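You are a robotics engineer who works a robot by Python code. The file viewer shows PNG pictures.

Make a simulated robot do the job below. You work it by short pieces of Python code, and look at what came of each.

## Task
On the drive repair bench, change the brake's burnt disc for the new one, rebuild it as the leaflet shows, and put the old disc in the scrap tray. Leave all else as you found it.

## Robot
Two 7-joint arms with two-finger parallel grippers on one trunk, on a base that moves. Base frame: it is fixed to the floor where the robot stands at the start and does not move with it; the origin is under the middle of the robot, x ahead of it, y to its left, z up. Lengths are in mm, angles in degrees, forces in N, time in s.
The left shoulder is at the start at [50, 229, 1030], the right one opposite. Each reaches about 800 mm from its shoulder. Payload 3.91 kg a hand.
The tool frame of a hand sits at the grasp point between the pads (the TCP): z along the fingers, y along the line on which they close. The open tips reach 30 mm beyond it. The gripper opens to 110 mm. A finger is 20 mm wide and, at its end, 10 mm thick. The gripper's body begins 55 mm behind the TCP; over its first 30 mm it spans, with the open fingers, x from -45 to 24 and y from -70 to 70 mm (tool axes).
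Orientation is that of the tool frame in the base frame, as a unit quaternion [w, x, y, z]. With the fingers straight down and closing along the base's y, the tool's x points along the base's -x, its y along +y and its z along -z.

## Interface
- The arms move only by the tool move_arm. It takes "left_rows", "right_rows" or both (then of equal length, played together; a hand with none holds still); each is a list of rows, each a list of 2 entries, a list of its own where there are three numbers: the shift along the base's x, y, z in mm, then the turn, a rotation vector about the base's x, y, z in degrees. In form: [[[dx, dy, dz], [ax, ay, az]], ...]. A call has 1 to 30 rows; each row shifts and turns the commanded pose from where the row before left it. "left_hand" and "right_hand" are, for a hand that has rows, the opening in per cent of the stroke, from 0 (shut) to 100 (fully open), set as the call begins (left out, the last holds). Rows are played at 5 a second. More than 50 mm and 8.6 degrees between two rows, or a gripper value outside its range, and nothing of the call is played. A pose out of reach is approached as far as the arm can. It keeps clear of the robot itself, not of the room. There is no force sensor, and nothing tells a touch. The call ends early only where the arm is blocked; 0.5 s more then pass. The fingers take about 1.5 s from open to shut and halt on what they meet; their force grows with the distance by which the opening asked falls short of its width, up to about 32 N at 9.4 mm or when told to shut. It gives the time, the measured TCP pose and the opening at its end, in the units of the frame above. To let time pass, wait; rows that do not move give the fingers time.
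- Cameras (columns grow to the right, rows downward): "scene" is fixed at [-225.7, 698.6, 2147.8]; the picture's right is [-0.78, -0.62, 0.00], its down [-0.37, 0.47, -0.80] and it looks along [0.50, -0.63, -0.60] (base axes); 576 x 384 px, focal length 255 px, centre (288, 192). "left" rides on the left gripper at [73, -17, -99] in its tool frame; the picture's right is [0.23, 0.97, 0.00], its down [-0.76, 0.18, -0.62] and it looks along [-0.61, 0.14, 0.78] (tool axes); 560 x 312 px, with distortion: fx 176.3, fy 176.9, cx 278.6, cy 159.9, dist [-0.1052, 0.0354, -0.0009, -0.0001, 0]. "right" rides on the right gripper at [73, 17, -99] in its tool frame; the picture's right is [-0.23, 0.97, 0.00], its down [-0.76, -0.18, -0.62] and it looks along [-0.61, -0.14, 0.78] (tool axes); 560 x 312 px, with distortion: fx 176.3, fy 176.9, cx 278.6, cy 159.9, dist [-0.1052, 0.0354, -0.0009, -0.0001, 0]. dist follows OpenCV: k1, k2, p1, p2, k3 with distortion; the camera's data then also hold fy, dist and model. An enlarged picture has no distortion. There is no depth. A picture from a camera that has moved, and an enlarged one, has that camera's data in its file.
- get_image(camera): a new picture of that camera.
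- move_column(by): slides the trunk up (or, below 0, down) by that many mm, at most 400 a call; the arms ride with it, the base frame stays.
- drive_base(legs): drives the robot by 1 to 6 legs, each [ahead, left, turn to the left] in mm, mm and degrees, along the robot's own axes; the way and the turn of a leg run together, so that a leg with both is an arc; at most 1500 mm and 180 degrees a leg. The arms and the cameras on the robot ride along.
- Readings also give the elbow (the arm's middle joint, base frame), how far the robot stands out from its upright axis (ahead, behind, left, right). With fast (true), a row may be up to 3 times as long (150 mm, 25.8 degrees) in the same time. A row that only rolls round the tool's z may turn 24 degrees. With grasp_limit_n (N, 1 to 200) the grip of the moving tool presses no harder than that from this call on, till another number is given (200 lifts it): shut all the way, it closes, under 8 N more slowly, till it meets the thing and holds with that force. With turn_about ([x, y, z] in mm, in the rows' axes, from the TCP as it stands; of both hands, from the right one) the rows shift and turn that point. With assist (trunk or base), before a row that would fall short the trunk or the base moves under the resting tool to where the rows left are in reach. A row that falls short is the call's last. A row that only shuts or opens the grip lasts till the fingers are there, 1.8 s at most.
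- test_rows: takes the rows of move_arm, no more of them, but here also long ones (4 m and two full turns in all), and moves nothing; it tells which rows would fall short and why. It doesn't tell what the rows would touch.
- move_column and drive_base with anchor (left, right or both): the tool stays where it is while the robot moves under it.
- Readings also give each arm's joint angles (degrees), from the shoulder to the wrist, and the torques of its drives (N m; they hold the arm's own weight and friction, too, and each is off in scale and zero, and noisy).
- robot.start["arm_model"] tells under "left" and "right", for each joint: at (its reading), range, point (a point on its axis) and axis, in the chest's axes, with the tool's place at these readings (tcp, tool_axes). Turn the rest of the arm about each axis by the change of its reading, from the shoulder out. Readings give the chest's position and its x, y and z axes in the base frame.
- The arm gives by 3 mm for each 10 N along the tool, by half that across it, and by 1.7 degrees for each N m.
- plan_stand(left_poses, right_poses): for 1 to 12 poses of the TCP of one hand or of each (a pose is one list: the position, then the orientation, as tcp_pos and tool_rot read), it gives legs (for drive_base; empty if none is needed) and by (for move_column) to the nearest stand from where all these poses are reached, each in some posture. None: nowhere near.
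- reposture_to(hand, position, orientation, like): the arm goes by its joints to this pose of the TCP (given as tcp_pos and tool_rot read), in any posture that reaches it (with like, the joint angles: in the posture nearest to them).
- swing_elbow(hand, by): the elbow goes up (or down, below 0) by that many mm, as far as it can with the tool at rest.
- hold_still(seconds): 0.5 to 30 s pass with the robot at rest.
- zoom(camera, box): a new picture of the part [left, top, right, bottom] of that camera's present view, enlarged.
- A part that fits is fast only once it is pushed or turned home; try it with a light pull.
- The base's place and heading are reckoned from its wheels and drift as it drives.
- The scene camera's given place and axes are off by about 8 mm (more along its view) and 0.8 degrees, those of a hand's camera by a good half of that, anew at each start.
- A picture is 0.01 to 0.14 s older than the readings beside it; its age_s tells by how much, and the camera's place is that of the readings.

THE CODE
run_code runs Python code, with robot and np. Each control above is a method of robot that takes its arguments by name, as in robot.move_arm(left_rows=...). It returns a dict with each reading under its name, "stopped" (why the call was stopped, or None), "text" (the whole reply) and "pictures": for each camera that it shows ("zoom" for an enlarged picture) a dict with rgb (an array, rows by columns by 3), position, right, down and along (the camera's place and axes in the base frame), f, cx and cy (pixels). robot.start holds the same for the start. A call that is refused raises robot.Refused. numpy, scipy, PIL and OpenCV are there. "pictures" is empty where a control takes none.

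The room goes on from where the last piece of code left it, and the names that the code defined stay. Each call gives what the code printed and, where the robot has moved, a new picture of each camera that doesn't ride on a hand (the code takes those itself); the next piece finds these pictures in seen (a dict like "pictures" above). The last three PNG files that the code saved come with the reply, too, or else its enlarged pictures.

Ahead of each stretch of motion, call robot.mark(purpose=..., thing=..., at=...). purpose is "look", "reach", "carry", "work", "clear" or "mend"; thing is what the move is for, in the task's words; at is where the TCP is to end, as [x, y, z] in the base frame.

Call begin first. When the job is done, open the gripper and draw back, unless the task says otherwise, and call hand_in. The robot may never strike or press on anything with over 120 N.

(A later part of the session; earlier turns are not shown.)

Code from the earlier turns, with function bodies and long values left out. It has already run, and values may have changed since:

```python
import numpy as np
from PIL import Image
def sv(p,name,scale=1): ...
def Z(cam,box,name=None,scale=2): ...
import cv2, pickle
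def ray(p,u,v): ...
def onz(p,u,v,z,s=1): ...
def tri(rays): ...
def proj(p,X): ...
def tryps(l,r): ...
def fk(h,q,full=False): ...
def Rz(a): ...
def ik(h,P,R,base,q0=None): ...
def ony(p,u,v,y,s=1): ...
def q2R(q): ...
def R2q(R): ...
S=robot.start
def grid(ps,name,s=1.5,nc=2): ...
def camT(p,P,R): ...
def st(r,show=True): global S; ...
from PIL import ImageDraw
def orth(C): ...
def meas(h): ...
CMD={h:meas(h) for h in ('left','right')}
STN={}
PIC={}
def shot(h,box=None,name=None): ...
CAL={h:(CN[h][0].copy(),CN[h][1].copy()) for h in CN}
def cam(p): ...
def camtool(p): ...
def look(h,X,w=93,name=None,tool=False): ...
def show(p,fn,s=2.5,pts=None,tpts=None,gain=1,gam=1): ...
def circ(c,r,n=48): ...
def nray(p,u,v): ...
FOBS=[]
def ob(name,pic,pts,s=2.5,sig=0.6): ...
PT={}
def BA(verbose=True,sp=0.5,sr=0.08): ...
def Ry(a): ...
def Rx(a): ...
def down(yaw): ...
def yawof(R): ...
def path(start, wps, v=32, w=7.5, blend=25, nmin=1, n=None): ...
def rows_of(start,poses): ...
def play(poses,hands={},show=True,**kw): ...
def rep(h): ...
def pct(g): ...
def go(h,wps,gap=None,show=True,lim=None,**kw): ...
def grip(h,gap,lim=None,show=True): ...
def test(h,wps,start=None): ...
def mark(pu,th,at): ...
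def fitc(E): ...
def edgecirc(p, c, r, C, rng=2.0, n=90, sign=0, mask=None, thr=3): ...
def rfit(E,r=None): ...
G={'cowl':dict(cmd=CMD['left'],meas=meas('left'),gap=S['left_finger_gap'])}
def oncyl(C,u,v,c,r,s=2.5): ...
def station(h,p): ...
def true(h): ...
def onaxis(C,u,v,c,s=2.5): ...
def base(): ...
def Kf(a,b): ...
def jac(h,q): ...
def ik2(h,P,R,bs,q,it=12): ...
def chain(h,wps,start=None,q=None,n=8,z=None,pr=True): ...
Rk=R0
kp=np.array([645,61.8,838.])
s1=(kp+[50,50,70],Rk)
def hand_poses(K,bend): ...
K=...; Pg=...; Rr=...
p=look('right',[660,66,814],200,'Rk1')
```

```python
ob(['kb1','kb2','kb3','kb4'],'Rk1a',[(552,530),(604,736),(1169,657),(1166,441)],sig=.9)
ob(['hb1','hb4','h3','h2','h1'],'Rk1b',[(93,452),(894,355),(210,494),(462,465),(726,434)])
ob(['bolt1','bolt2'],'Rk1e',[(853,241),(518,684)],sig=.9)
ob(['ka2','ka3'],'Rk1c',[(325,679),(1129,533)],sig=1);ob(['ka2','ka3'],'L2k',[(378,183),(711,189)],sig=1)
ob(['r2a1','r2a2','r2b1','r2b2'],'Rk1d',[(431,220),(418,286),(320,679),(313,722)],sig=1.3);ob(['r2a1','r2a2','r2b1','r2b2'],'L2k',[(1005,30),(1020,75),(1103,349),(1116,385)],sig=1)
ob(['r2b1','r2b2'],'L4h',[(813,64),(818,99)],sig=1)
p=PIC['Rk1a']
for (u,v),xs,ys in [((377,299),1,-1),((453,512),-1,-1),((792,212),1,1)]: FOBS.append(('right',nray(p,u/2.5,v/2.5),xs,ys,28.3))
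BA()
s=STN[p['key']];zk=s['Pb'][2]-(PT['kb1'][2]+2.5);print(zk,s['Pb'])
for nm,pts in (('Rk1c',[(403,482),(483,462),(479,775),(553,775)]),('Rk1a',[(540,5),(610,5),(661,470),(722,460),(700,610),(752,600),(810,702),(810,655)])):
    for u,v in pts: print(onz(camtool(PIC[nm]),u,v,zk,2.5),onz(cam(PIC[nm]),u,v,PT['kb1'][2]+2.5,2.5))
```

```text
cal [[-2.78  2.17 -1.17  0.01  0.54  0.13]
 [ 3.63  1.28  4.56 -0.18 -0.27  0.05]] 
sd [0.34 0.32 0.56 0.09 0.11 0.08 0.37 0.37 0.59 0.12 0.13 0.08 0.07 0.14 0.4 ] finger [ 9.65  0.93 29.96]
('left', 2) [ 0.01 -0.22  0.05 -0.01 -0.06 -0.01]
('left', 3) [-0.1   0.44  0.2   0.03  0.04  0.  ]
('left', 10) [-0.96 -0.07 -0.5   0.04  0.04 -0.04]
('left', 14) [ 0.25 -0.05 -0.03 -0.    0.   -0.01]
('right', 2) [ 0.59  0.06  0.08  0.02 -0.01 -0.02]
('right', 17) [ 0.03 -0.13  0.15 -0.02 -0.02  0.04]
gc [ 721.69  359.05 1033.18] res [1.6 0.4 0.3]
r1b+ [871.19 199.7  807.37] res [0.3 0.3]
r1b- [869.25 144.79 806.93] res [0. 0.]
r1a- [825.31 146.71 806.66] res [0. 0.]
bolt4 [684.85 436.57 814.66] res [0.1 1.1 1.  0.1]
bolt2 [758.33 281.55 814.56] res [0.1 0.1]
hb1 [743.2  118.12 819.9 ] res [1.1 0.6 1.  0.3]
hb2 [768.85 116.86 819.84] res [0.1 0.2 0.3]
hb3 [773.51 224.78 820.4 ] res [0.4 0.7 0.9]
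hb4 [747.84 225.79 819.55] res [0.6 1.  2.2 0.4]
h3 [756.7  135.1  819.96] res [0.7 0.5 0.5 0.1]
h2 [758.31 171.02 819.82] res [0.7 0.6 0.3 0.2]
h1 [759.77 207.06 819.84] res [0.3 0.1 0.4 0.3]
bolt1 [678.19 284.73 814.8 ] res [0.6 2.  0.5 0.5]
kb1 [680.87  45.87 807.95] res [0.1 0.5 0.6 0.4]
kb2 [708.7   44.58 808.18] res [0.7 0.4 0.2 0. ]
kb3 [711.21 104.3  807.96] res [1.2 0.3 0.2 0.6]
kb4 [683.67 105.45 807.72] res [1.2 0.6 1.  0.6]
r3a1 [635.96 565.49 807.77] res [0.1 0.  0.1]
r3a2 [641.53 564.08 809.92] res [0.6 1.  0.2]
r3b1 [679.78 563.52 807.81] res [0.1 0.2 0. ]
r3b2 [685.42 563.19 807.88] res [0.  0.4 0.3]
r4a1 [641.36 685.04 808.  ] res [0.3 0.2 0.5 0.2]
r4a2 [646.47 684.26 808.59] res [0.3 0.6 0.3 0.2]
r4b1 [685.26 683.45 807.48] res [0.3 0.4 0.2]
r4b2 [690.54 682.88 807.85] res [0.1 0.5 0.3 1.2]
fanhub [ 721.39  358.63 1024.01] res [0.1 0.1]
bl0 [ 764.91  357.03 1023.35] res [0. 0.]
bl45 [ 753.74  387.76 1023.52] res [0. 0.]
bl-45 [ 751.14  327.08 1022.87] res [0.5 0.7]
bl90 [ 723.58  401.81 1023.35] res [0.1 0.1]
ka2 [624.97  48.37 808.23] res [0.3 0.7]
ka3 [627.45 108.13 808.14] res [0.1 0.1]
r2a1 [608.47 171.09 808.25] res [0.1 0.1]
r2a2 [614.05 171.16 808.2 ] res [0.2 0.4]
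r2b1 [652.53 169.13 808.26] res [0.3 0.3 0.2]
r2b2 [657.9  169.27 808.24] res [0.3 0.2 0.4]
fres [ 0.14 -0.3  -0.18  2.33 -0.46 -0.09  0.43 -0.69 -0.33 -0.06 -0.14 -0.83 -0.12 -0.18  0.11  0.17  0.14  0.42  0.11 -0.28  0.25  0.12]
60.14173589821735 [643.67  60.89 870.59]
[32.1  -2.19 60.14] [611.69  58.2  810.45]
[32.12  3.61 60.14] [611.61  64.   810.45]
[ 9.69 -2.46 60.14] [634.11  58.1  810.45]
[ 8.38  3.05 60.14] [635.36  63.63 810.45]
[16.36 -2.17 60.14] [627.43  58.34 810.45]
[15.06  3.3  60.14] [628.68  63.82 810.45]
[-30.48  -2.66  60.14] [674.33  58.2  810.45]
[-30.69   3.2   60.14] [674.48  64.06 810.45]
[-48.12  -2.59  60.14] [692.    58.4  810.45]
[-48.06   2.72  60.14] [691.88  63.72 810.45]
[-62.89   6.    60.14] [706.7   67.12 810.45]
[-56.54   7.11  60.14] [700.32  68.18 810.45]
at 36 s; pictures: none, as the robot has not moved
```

```python
kg=CMD['right'][0]+np.array([645.0,61.1,834.2])-true('right')[0];print(kg)
go('right',[(kg,None)],v=12,gap=20)
p0=look('right',[0,8,24],200,'key_pre',tool=True)
grip('right',0)
G['key']=dict(cmd=CMD['right'],meas=meas('right'),gap=S['right_finger_gap'])
p1=look('right',[0,8,24],200,'key_grip',tool=True)
mark('carry','hex key',Pg)
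go('right',[(kg+[0,0,15],None)],v=8)
p2=look('right',[0,8,24],200,'key_up',tool=True);grid([p0,p1,p2,look('right',[-55,20,24],93,'key_up2',tool=True)],'a.png',1.4)
```

```text
[646.33  62.01 833.61]
t37.1 right P[647.9  62.3 832.8] err[ 1.57  0.29 -0.81] rerr[-0.23 -0.11 -0.11] yaw-0.1 gap20.6 q[65.3, 49.5, -108.1, 135.3, -128.4, 77.6, -76.9] tq[7.8, 1.57, 3.66, 2.47, -0.19, -0.07, 0.09] cz1197.8
t37.9 right P[647.9  62.  832.5] err[ 1.57 -0.01 -1.11] rerr[-0.23 -0.11 -0.11] yaw-0.1 gap4.6 q[65.3, 49.6, -108.1, 135.3, -128.5, 77.5, -77.0] tq[8.3, 0.59, 4.11, 3.35, -0.06, 0.01, 0.11] cz1197.8
t38.7 right P[647.   60.9 847.7] err[ 0.67 -1.11 -0.91] rerr[-0.11 -0.11 -0.11] yaw-0.1 gap4.6 q[66.8, 50.4, -107.0, 137.3, -126.3, 78.9, -77.0] tq[8.23, 1.38, 4.06, 3.01, -0.05, 0.07, 0.11] cz1197.8
at 39 s; pictures: scene, a.png
```

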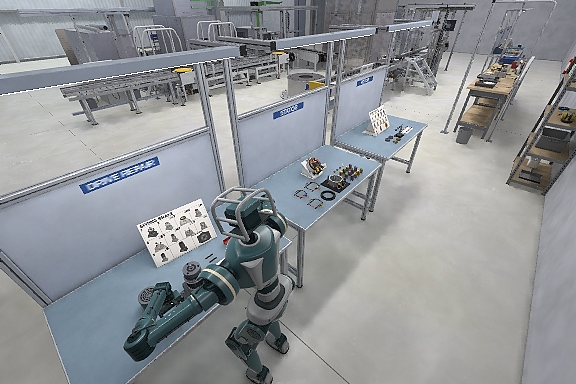

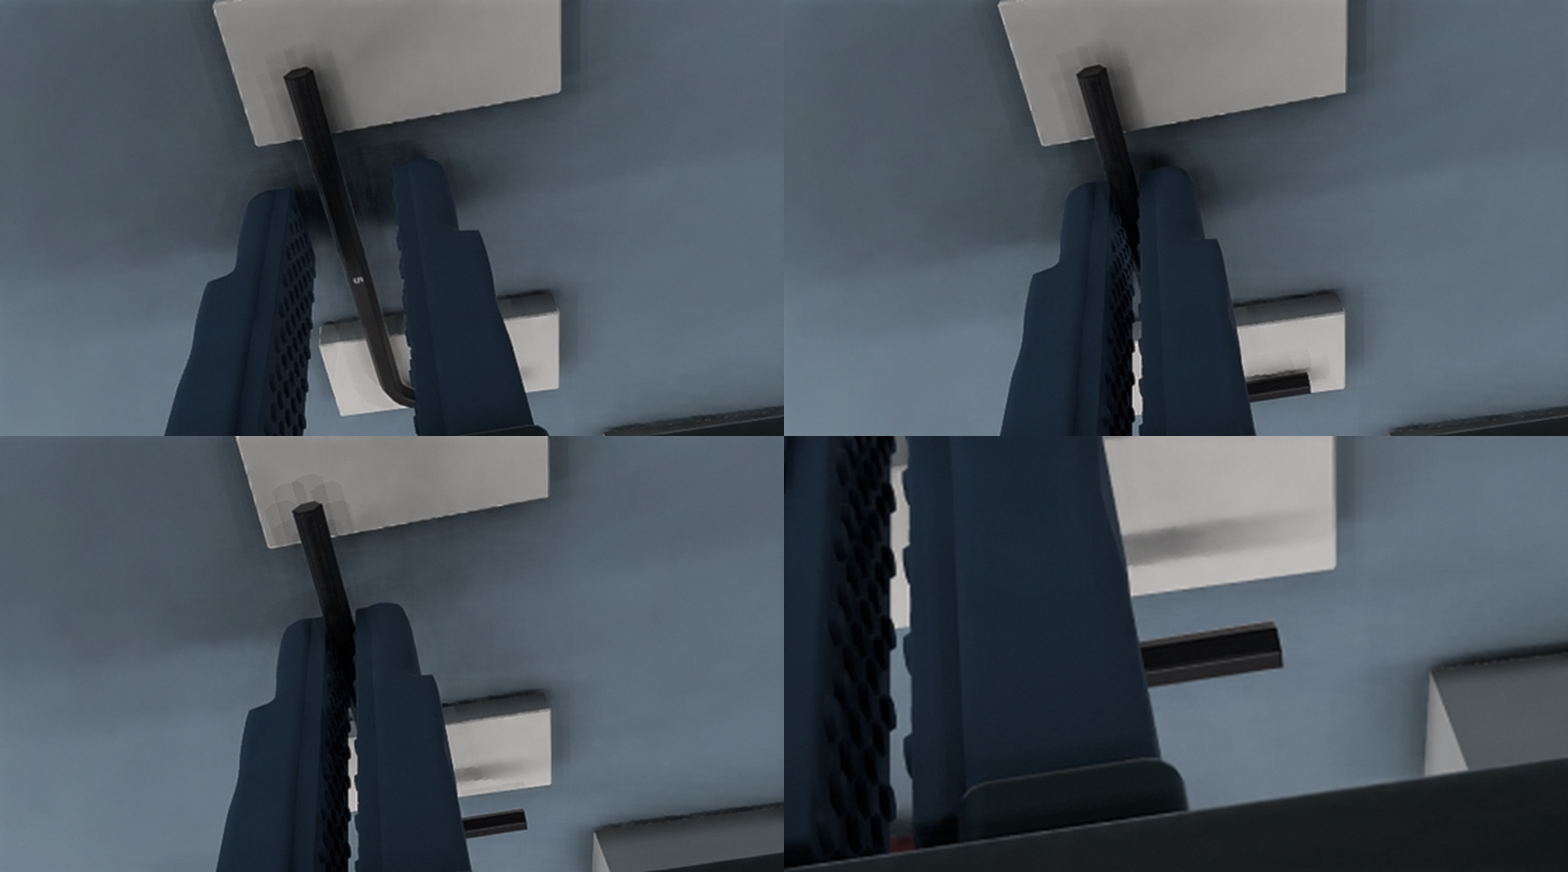

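```python
p=PIC['key_up2']
print(onz(camtool(p),(1279-784)/1.4,(645-436)/1.4,23), onz(camtool(PIC['key_up']),308/1.4,(509-436)/1.4,23))
w=[(s1[0],Rk),(s1[0]*0.5+Pg*0.5,down(-90)),(Pg,K)]
test('right',w)
go('right',w,v=34,w=8)
p=look('right',[0,8,24],200,'key_ho',tool=True);grid([PIC['key_up'],p],'a.png',1.4)
Z('scene',[150,200,260,300],'b.png',2)
```

```text
[-56.24  32.8   23.  ] [35.37  0.29 23.  ]
every row is in reach
t44.5 right P[ 880.8  202.3 1095.4] err[0.55 1.43 0.53] rerr[ 0.17 -0.1   0.14] yaw-179.9 gap4.6 q[78.8, 41.1, -67.0, 107.3, -97.1, 68.1, 68.8] tq[13.92, -0.89, 6.95, -0.13, -0.14, -0.56, 0.05] cz1193.9
at 45 s; pictures: scene, a.png, b.png
```

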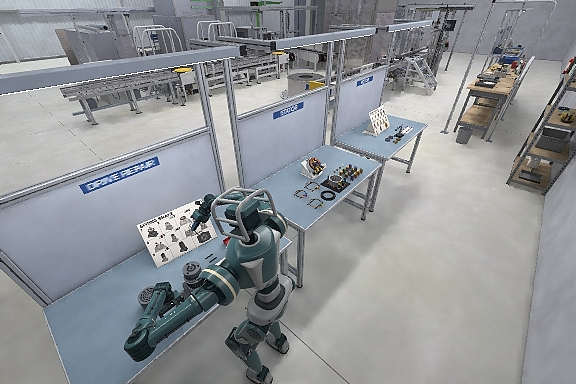

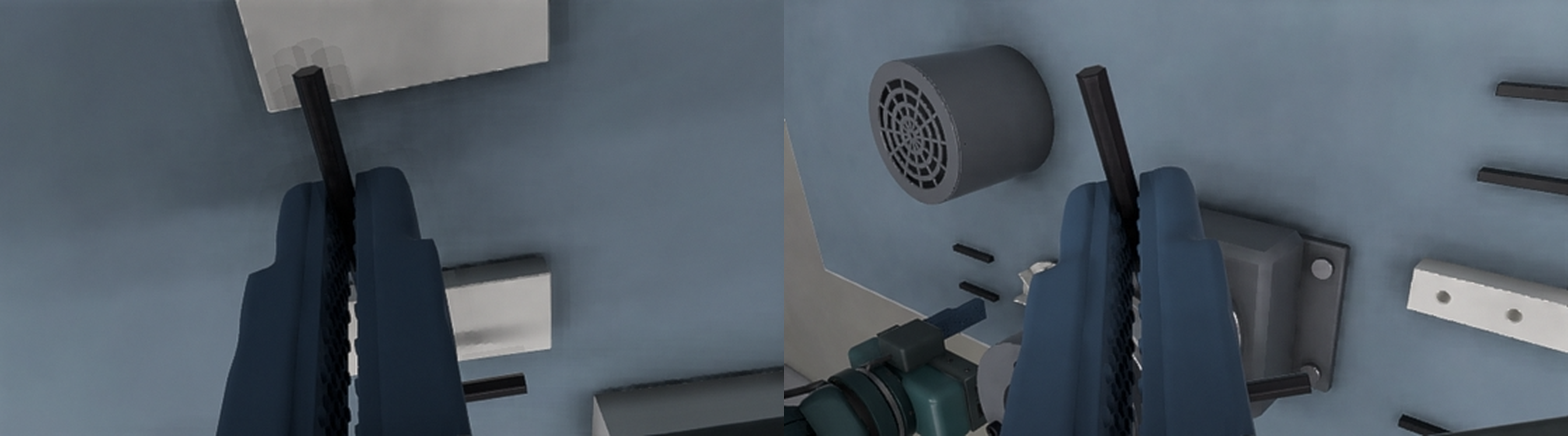

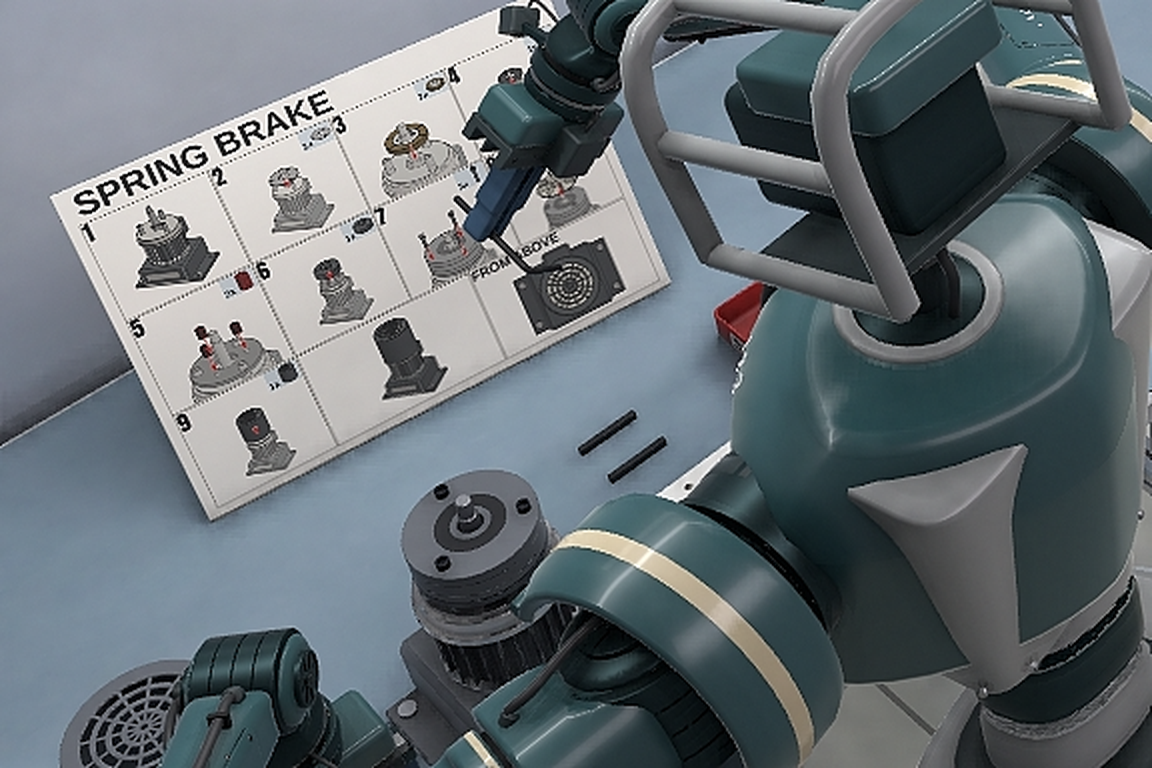

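```python
bend=CMD['right'][0]+K@np.array([-56.5,0,23.])
KX,KZ=7.5,13.
Pr=bend-Rr@np.array([KX,0,KZ]);print(bend,Pr)
over=np.array([735,385,1075.])
w=[([670,520,1010],down(-2)),([700,460,1070],down(-2)),(over,down(-2)),(Pr-45*Rr[:,2],Rr),(Pr,Rr)]
test('left',w)
mark('reach','hex key',Pr)
go('left',w[:3],v=36)
show(look('left',[722,359,1000],170,'L5'),'a.png',gam=.7)
show(shot('left',None,'L5f'),'b.png',2)
```

```text
[ 831.21  214.41 1061.2 ] [ 836.27  224.92 1070.64]
every row is in reach
t46.9 left P[ 736.1  383.3 1076. ] err[ 1.1 -1.7  1. ] rerr[-0.11  0.    0.17] yaw-1.8 gap99.9 q[95.8, 41.7, -83.1, 116.0, 98.7, -97.6, 63.3] tq[11.21, -3.32, 4.23, -1.51, -0.11, 0.07, -0.1] cz1194.2
at 47 s; pictures: scene, a.png, b.png
```

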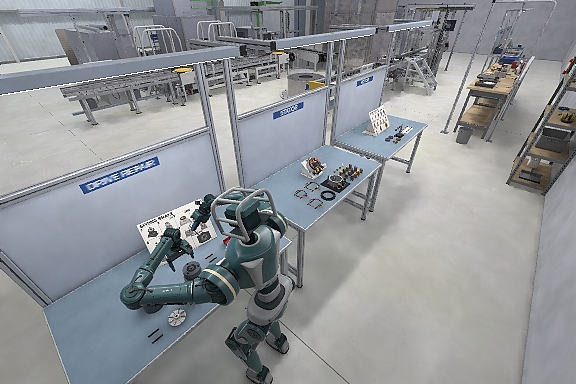

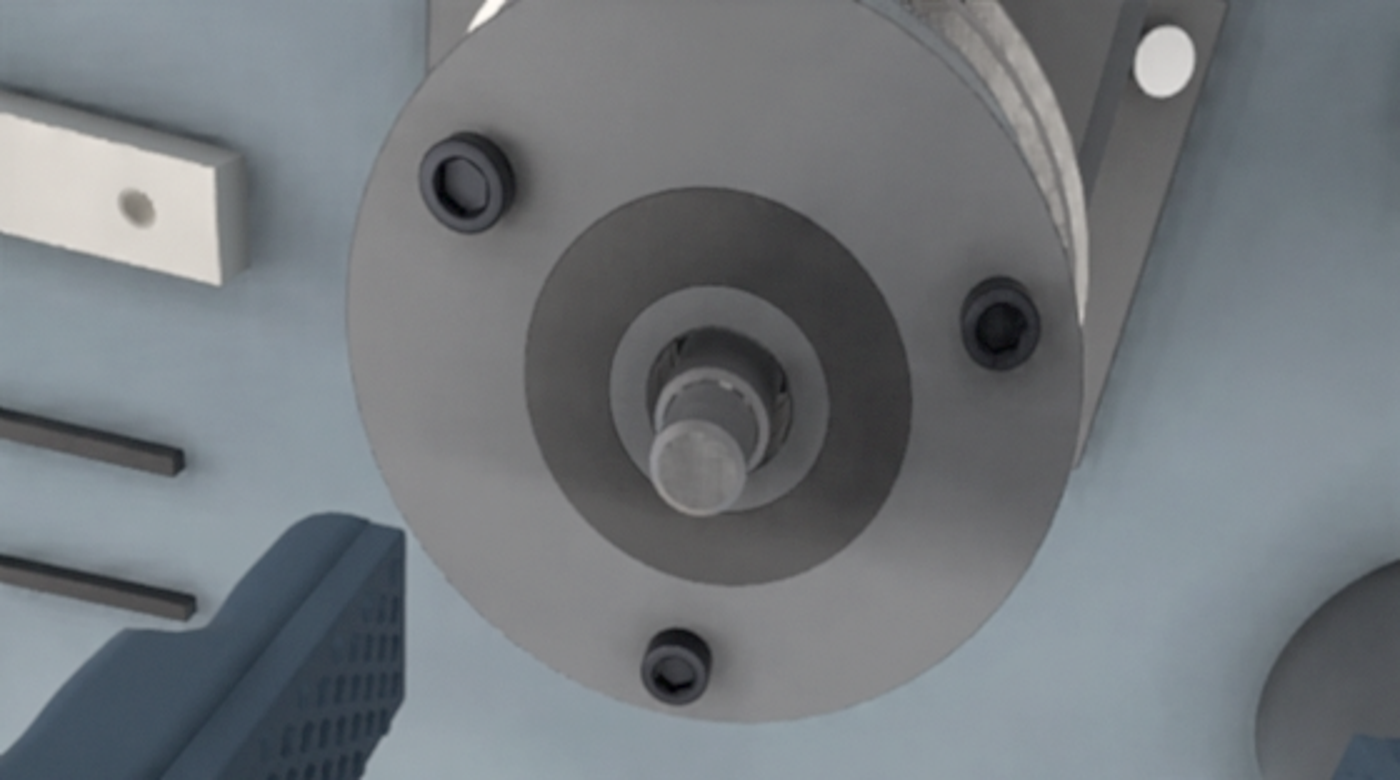

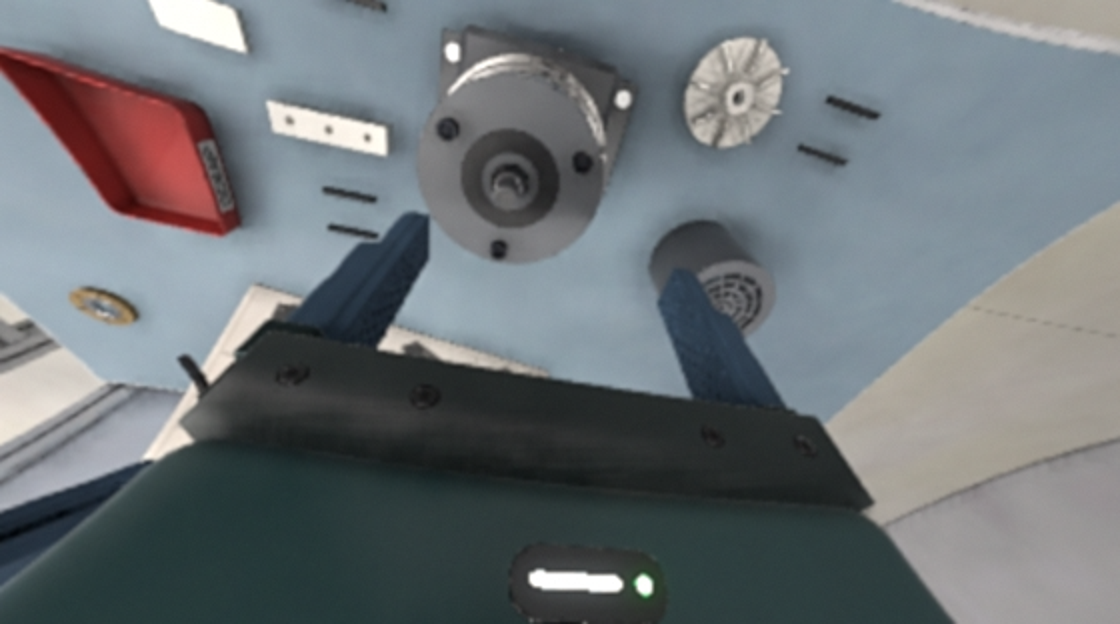

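```python
def ortho(p,c,half=8,res=0.03,C=None,ax=None):
    # top view about c: picture up = +x, picture left = +y
    C=C or cam(p);n=int(2*half/res);g=(np.arange(n)-(n-1)/2)*res
    e1,e2=ax if ax is not None else (np.array([0,-1.,0]),np.array([-1.,0,0]))
    X=np.array(c,float)+g[None,:,None]*e1+g[:,None,None]*e2
    uv=proj(C,X.reshape(-1,3)).reshape(n,n,2)-0.5
    return cv2.remap(p['rgb'].astype(np.float32),uv[...,0].astype(np.float32),uv[...,1].astype(np.float32),cv2.INTER_CUBIC)
def stretch(a,lo=0.5,hi=99,gam=0.7):
    l,h=np.percentile(a,[lo,hi]);return (255*np.clip((a-l)/(h-l),0,1)**gam).astype(np.uint8)
def tile(ims,fn,nc=3):
    ims=[np.array(i) for i in ims]
    while len(ims)%nc: ims.append(ims[0]*0)
    Image.fromarray(np.vstack([np.hstack(ims[i:i+nc]) for i in range(0,len(ims),nc)])).save(fn)
def cross(a,res=0.03,rs=(),hexes=()):
    im=Image.fromarray(a);d=ImageDraw.Draw(im);n=a.shape[0];c=(n-1)/2
    d.line([c-6,c,c+6,c],fill='red');d.line([c,c-6,c,c+6],fill='red')
    for r in rs:
        for t in np.radians(np.arange(0,360,6)): d.point([c+r/res*np.cos(t),c+r/res*np.sin(t)],fill='lime')
    for af,ang in hexes:
        for k in range(6):
            t=np.radians(ang+60*k);r=af/np.sqrt(3)/res;x,y=c-r*np.sin(t),c-r*np.cos(t);d.ellipse([x-2,y-2,x+2,y+2],fill='red')
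    return np.array(im)
def avg(h,X,w=70,n=3,name=None,tool=False):
    g=shot(h);u,v=proj(camtool(g) if tool else cam(g),np.array(X,float))[0];hh=w*312/560
    l=np.clip(u-w/2,0,560-w);t=np.clip(v-hh/2,0,312-hh);ps=[shot(h,[l,t,l+w,t+hh]) for i in range(n)]
    p=ps[0];p['rgb']=np.mean([q['rgb'].astype(np.float32) for q in ps],0)
    if name: PIC[name]=p
    return p
SC={'A':np.array([759.,357,1003]),'B':np.array([704.5,391.9,1003]),'C':np.array([701.2,327,1003])}
for k in SC: avg('left',SC[k],name='L5'+k)
print(PIC['L5A']['f'])
tile([cross(stretch(ortho(PIC['L5'+k],SC[k])),rs=[5]) for k in SC]+[cross(stretch(ortho(PIC['R4'],SC[k])),rs=[5]) for k in SC],'a.png')
show(shot('left',[120,35,225,125],'L5h'),'b.png');show(shot('left',[205,5,335,70],'L5b'),'c.png')
```

```text
1372.9
at 47 s; pictures: a.png, b.png, c.png
```

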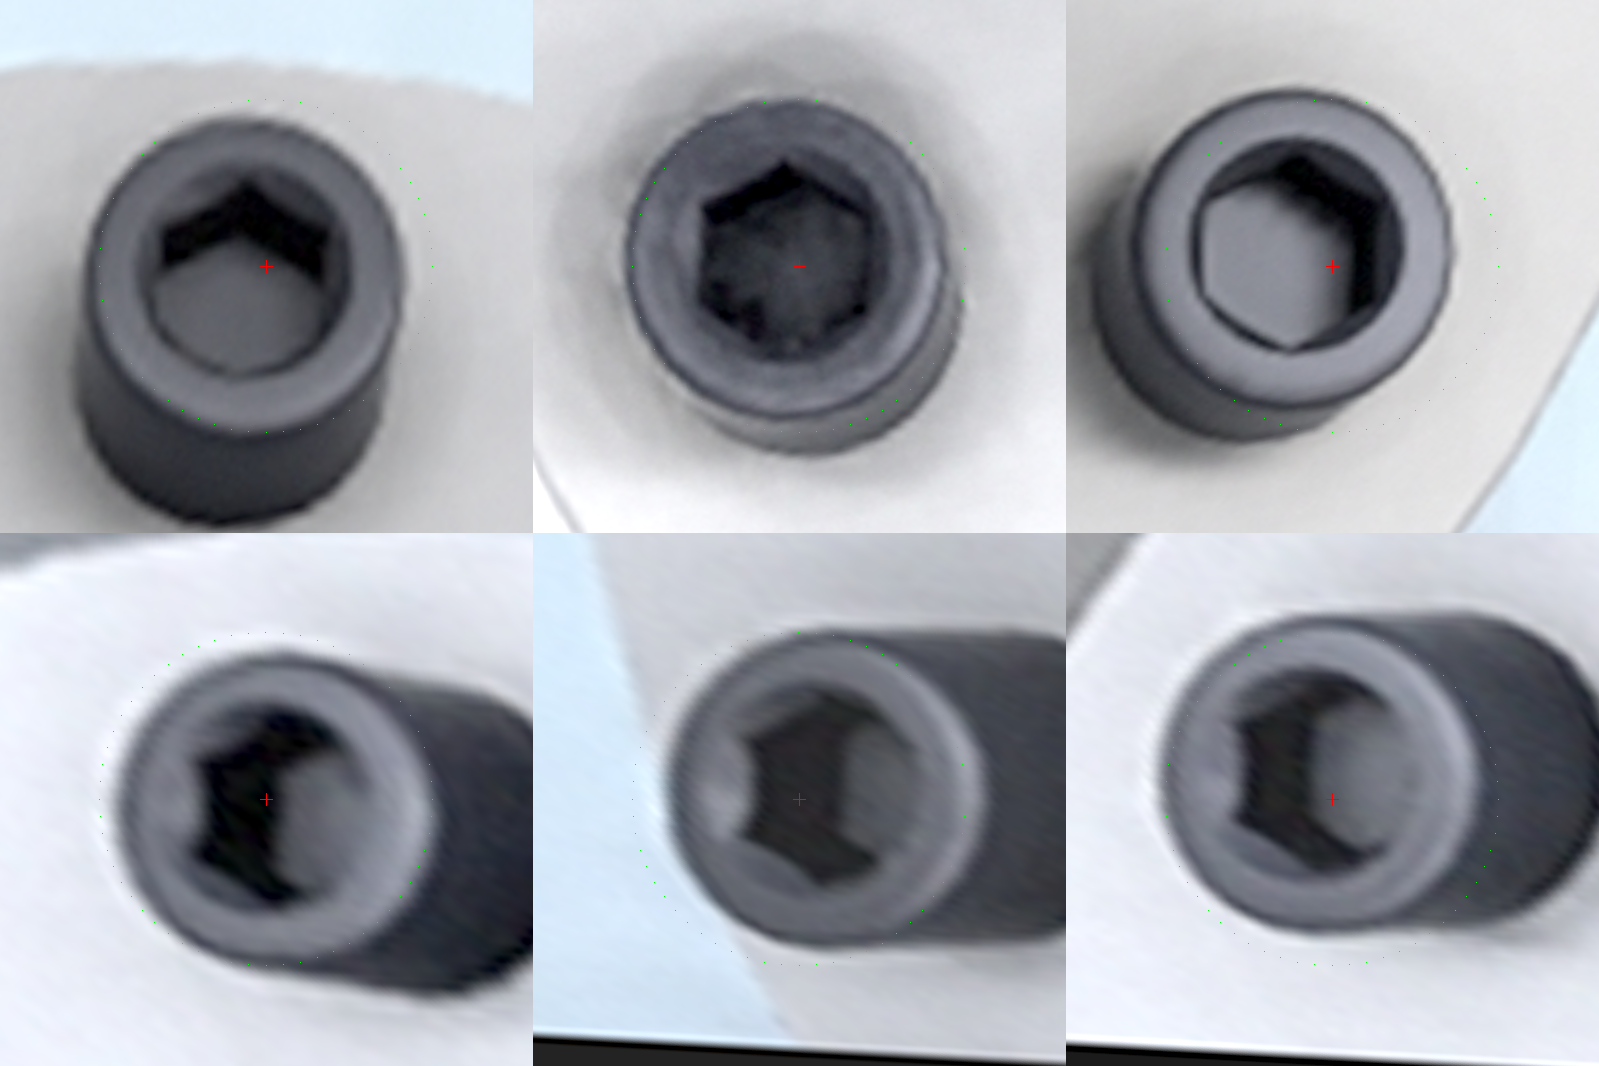

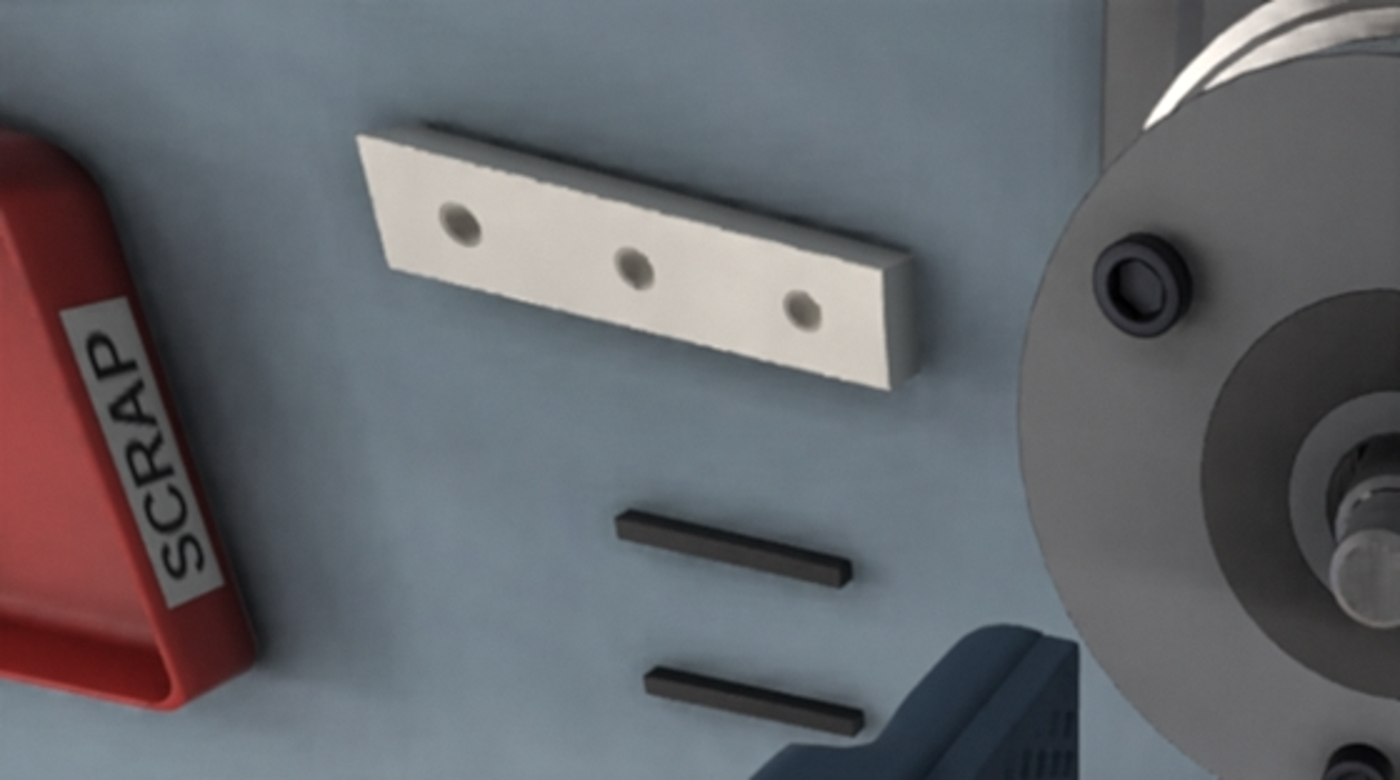

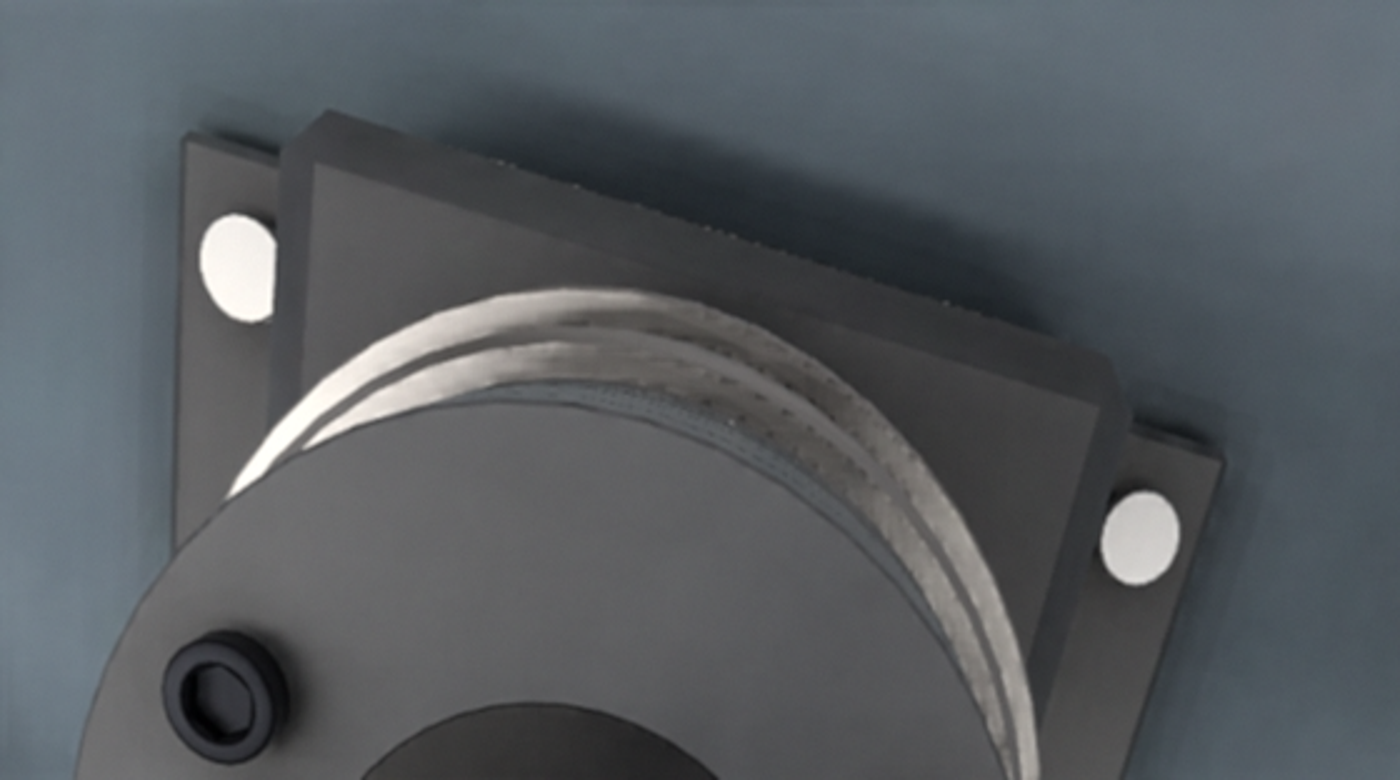

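```python
def oxy(c,u,v,half=8,res=0.03):
    n=int(2*half/res);u=u%n;v=v%n;m=(n-1)/2
    return np.array(c,float)+np.array([-(v-m)*res,-(u-m)*res,0])
def obo(name,pic,X,sig=0.6):
    p=PIC[pic] if isinstance(pic,str) else pic
    ob(name,p,tuple(proj(cam(p),X)[0]),s=1,sig=sig)
for k,(u,v) in zip('ABC',[(245,275),(785,257),(1294,245)]): obo('s'+k,'L5'+k,oxy(SC[k],u,v),0.8)
for k,(u,v) in zip('ABC',[(274,809),(821,789),(1314,773)]): obo('s'+k,'R4',oxy(SC[k],u,v),0.6)
ob(['hb1','hb2','hb3','hb4','h3','h2','h1'],'L5h',[(356,136),(389,267),(889,391),(882,268),(460,223),(634,268),(802,310)])
ob(['bolt1','bolt4'],'L5b',[(243,267),(1141,537)])
ob('shaft','L5',(697,471),sig=1);ob('shaft','R4',(929,283),sig=1)
BA(False)
for k in ('sA','sB','sC','shaft','fanhub','gc'): print(k,PT[k])
c=(PT['sA']+PT['sB']+PT['sC'])/3;print(c,[ (np.linalg.norm((PT['s'+k]-c)[:2]),np.degrees(np.arctan2(*(PT['s'+k]-c)[1::-1]))) for k in 'ABC'])
print(CAL['left'][0],CAL['right'][0])
go('left',[(Pr-42*Rr[:,2],Rr)],gap=26,v=30)
p=look('left',bend,150,'Lho');show(p,'a.png',pts=[bend,bend+33*K[:,1],bend+20*K[:,0],bend+40*K[:,0]])
show(shot('right'),'b.png',2)
```

```text
sA [ 758.85  357.5  1002.28]
sB [ 704.82  392.12 1002.29]
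sC [ 701.94  327.99 1002.49]
shaft [ 721.76  359.26 1021.95]
fanhub [ 721.39  358.66 1024.09]
gc [ 721.69  359.07 1033.27]
[ 721.87  359.2  1002.35] [(np.float64(37.01954042876779), np.float64(-2.6357122306380614)), (np.float64(37.065911515836646), np.float64(117.38382634294994)), (np.float64(37.03180755361638), np.float64(-122.5638033429146))]
[  70.25  -14.94 -100.12] [ 76.68  18.25 -94.45]
t49.2 left P[ 831.1  258.4 1094.8] err[ 1.75 -0.48  0.43] rerr[-0.01  0.33  0.37] yaw0.4 gap25.7 q[73.6, 37.2, -67.5, 102.9, 106.5, -55.4, 38.7] tq[13.57, -2.6, 4.53, 1.14, 0.24, 0.7, -0.02] cz1193.3
at 49 s; pictures: scene, a.png, b.png
```

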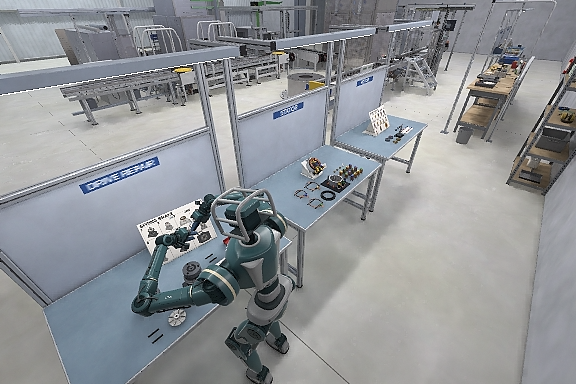

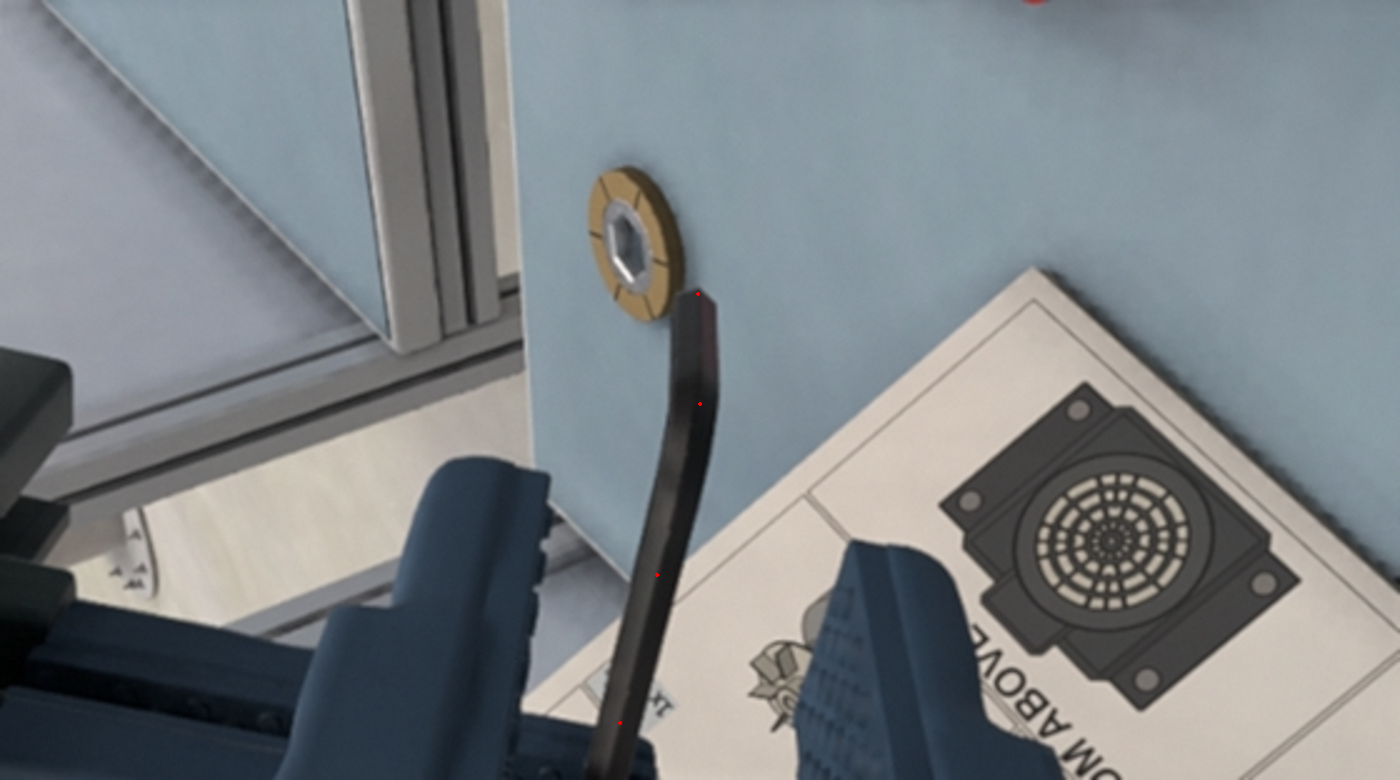

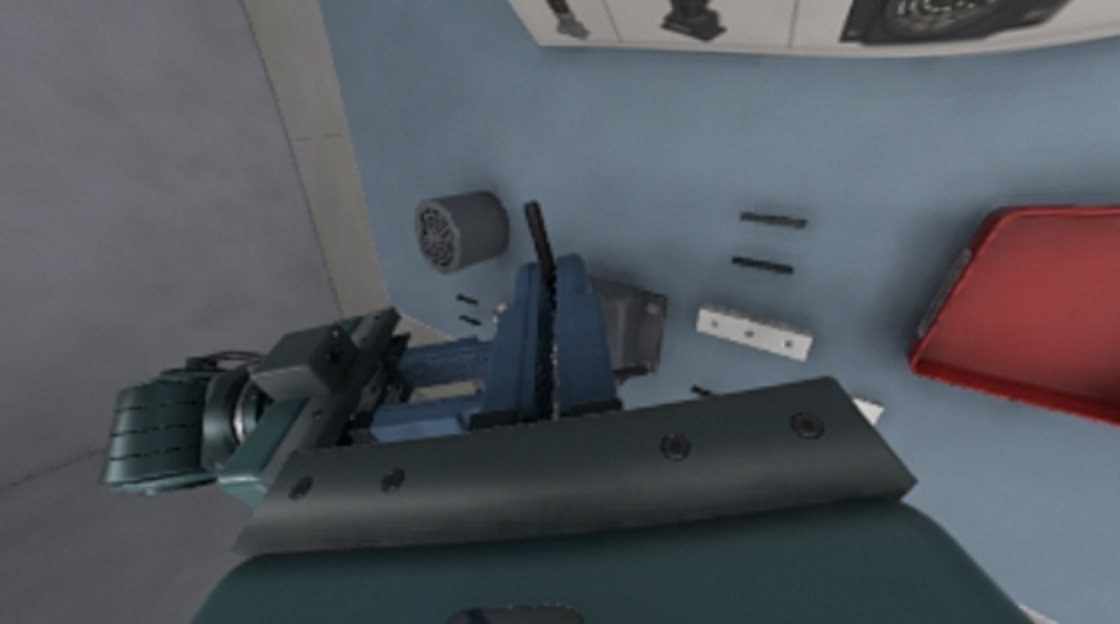

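```python
p=PIC['Lho'];sl=STN[p['key']];sr=STN[shot('right')['key']]
b_r=sr['P']+sr['R']@np.array([-56.5,0,23.]);bt=sl['R'].T@(b_r-sl['P']);print(bt, sl['R'].T@sr['R'])
C=camtool(p)
def onx(C,u,v,x,s=2.5):
    o,d=ray(C,u/s,v/s);return o+d*(x-o[0])/d[0]
print('tip',onx(C,696,298,bt[0]),'long',onz(C,652,575,bt[2],2.5),onz(C,616,740,bt[2],2.5), 'short',onx(C,694,370,bt[0]))
```

```text
[ 8.44  0.51 53.61] [[-1.   -0.   -0.01]
 [-0.01 -0.    1.  ]
 [-0.    1.    0.  ]]
tip [ 8.44 -0.38 88.04] long [-10.62  -0.93  53.61] [-32.74  -0.53  53.61] short [ 8.44 -0.63 65.04]
at 49 s; pictures: none, as the robot has not moved
```

```python
Pr2=CMD['left'][0]+Rr@np.array([0.9,-0.6,41.2])
go('left',[(Pr2,None)],v=12,gap=16)
p0=look('left',[0,0,25],120,'ho_pre',tool=True)
show(p0,'a.png',tpts=[[7.5,0,13],[7.5,0,46.3],[-10,0,13],[7.5,0,30]])
```

```text
t50.6 left P[ 834.8  223.4 1070.2] err[-0.34 -1.82 -1.11] rerr[-0.01  0.33  0.37] yaw0.4 gap15.9 q[72.6, 32.5, -71.1, 101.2, 102.2, -51.3, 40.5] tq[13.16, -2.38, 4.78, 1.29, 0.26, 0.66, -0.05] cz1195.6
at 51 s; pictures: scene, a.png
```

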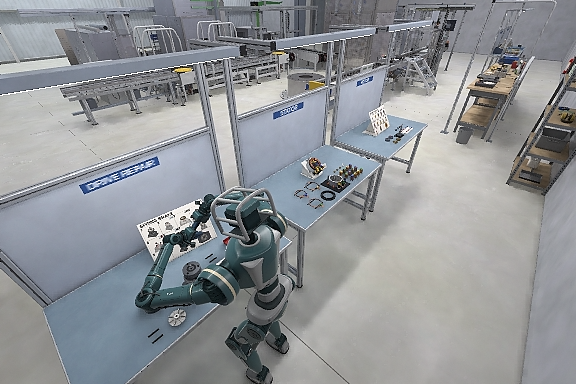

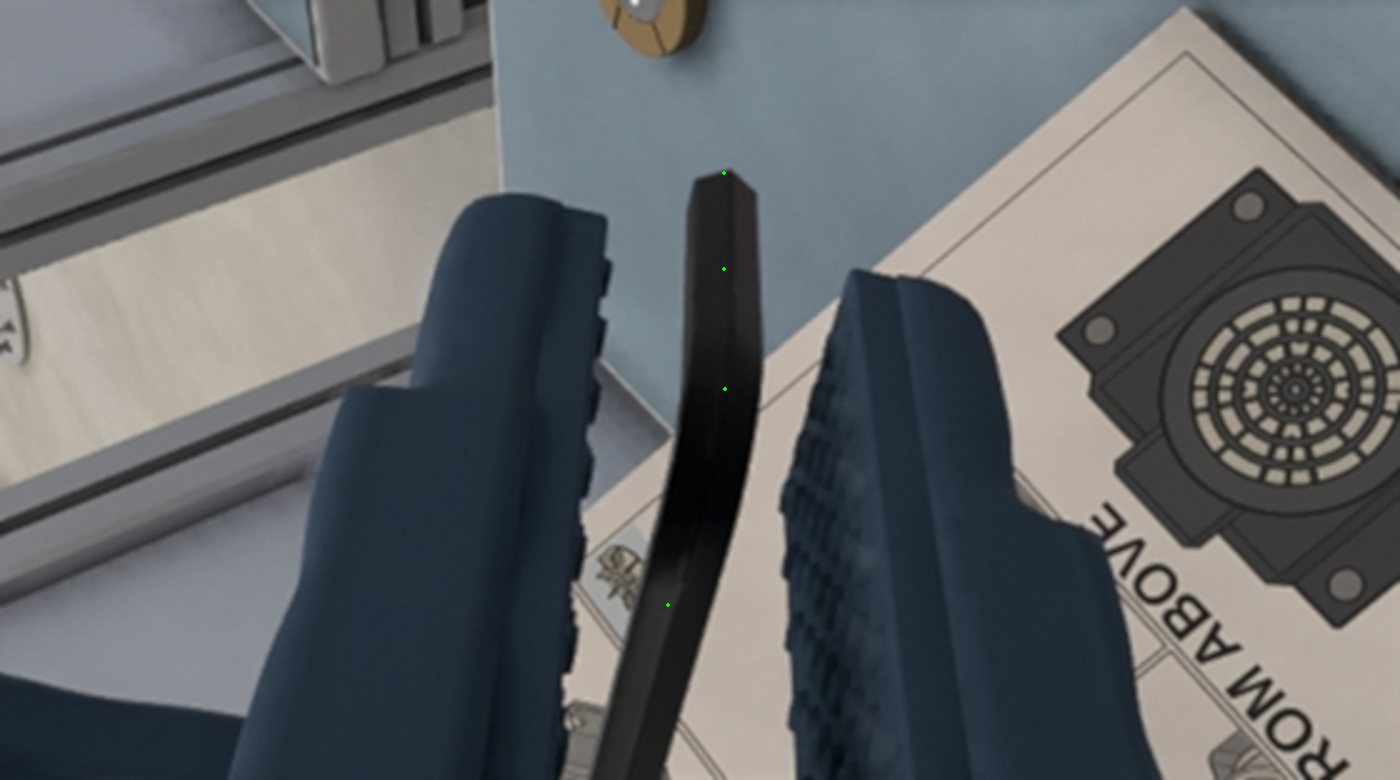

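```python
Pr3=CMD['left'][0]+Rr@np.array([-2.0,0,0.3])
go('left',[(Pr3,None)],show=False)
p0=look('left',[0,0,25],120,'ho_pre2',tool=True)
grip('left',0)
G['ho']=dict(L=CMD['left'],R=CMD['right'])
p1=look('left',[0,0,25],120,'ho_grip',tool=True)
grip('right',22)
p2=look('left',[0,0,25],120,'ho_rel',tool=True)
grid([p0,p1,p2,look('right',[-30,0,24],200,'ho_r',tool=True)],'a.png',1.4)
```

```text
t51.8 left P[ 837.9  225.3 1070.9] err[ 0.79  0.33 -0.8 ] rerr[0.04 0.28 0.02] yaw0.0 gap4.3 q[72.6, 32.2, -70.8, 100.4, 102.7, -51.8, 39.5] tq[13.75, -2.82, 4.74, 0.81, 0.41, 0.48, 0.03] cz1195.6
t52.4 right P[ 881.1  202.2 1095.2] err[0.85 1.33 0.33] rerr[ 0.05 -0.24  0.2 ] yaw-179.8 gap21.8 q[78.7, 41.1, -67.1, 107.3, -97.3, 68.0, 68.8] tq[13.0, -0.02, 6.68, 0.17, -0.12, -0.58, 0.06] cz1195.6
at 52 s; pictures: scene, a.png
```

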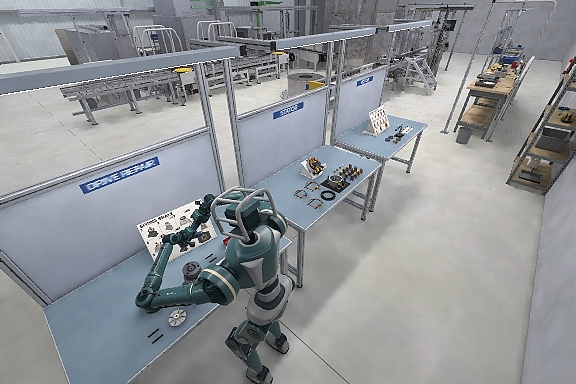

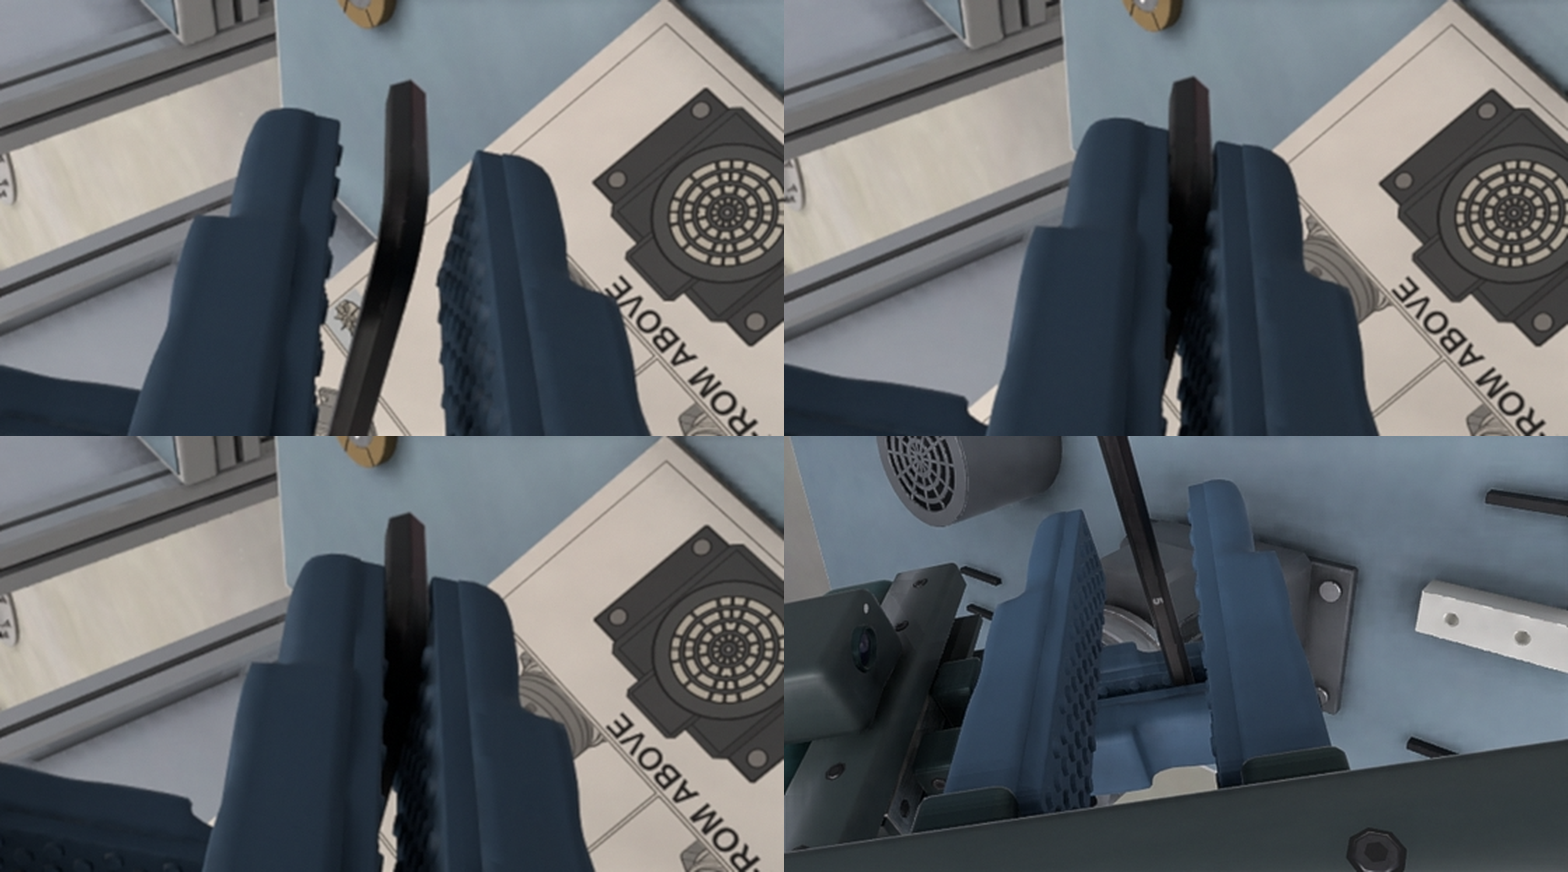

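```python
Pb=CMD['right'][0]-55*K[:,2]
mark('clear','hex key',Pb)
go('right',[(Pb,None)],v=20,gap=45)
Pl,Rl=meas('left');tip=Pl+Rl@np.array([7.5,0,46.3])
p=avg('right',Pl+Rl@np.array([0,0,30.]),100,1,'keyside');show(p,'a.png',pts=[tip,Pl+Rl@np.array([-9.65,-12,30]),Pl+Rl@np.array([9.65,-12,30])])
p=avg('left',[7.5,0,40],60,2,'keytip',tool=True);show(p,'b.png',gam=.7)
```

```text
t53.6 right P[ 866.9  167.  1137.6] err[-0.9  -1.5   0.05] rerr[ 0.06 -0.1   0.13] yaw-179.9 gap44.7 q[81.9, 46.5, -62.9, 111.1, -90.9, 72.6, 68.3] tq[13.17, -0.32, 6.39, -0.34, -0.14, -0.51, 0.11] cz1195.6
at 54 s; pictures: scene, a.png, b.png
```

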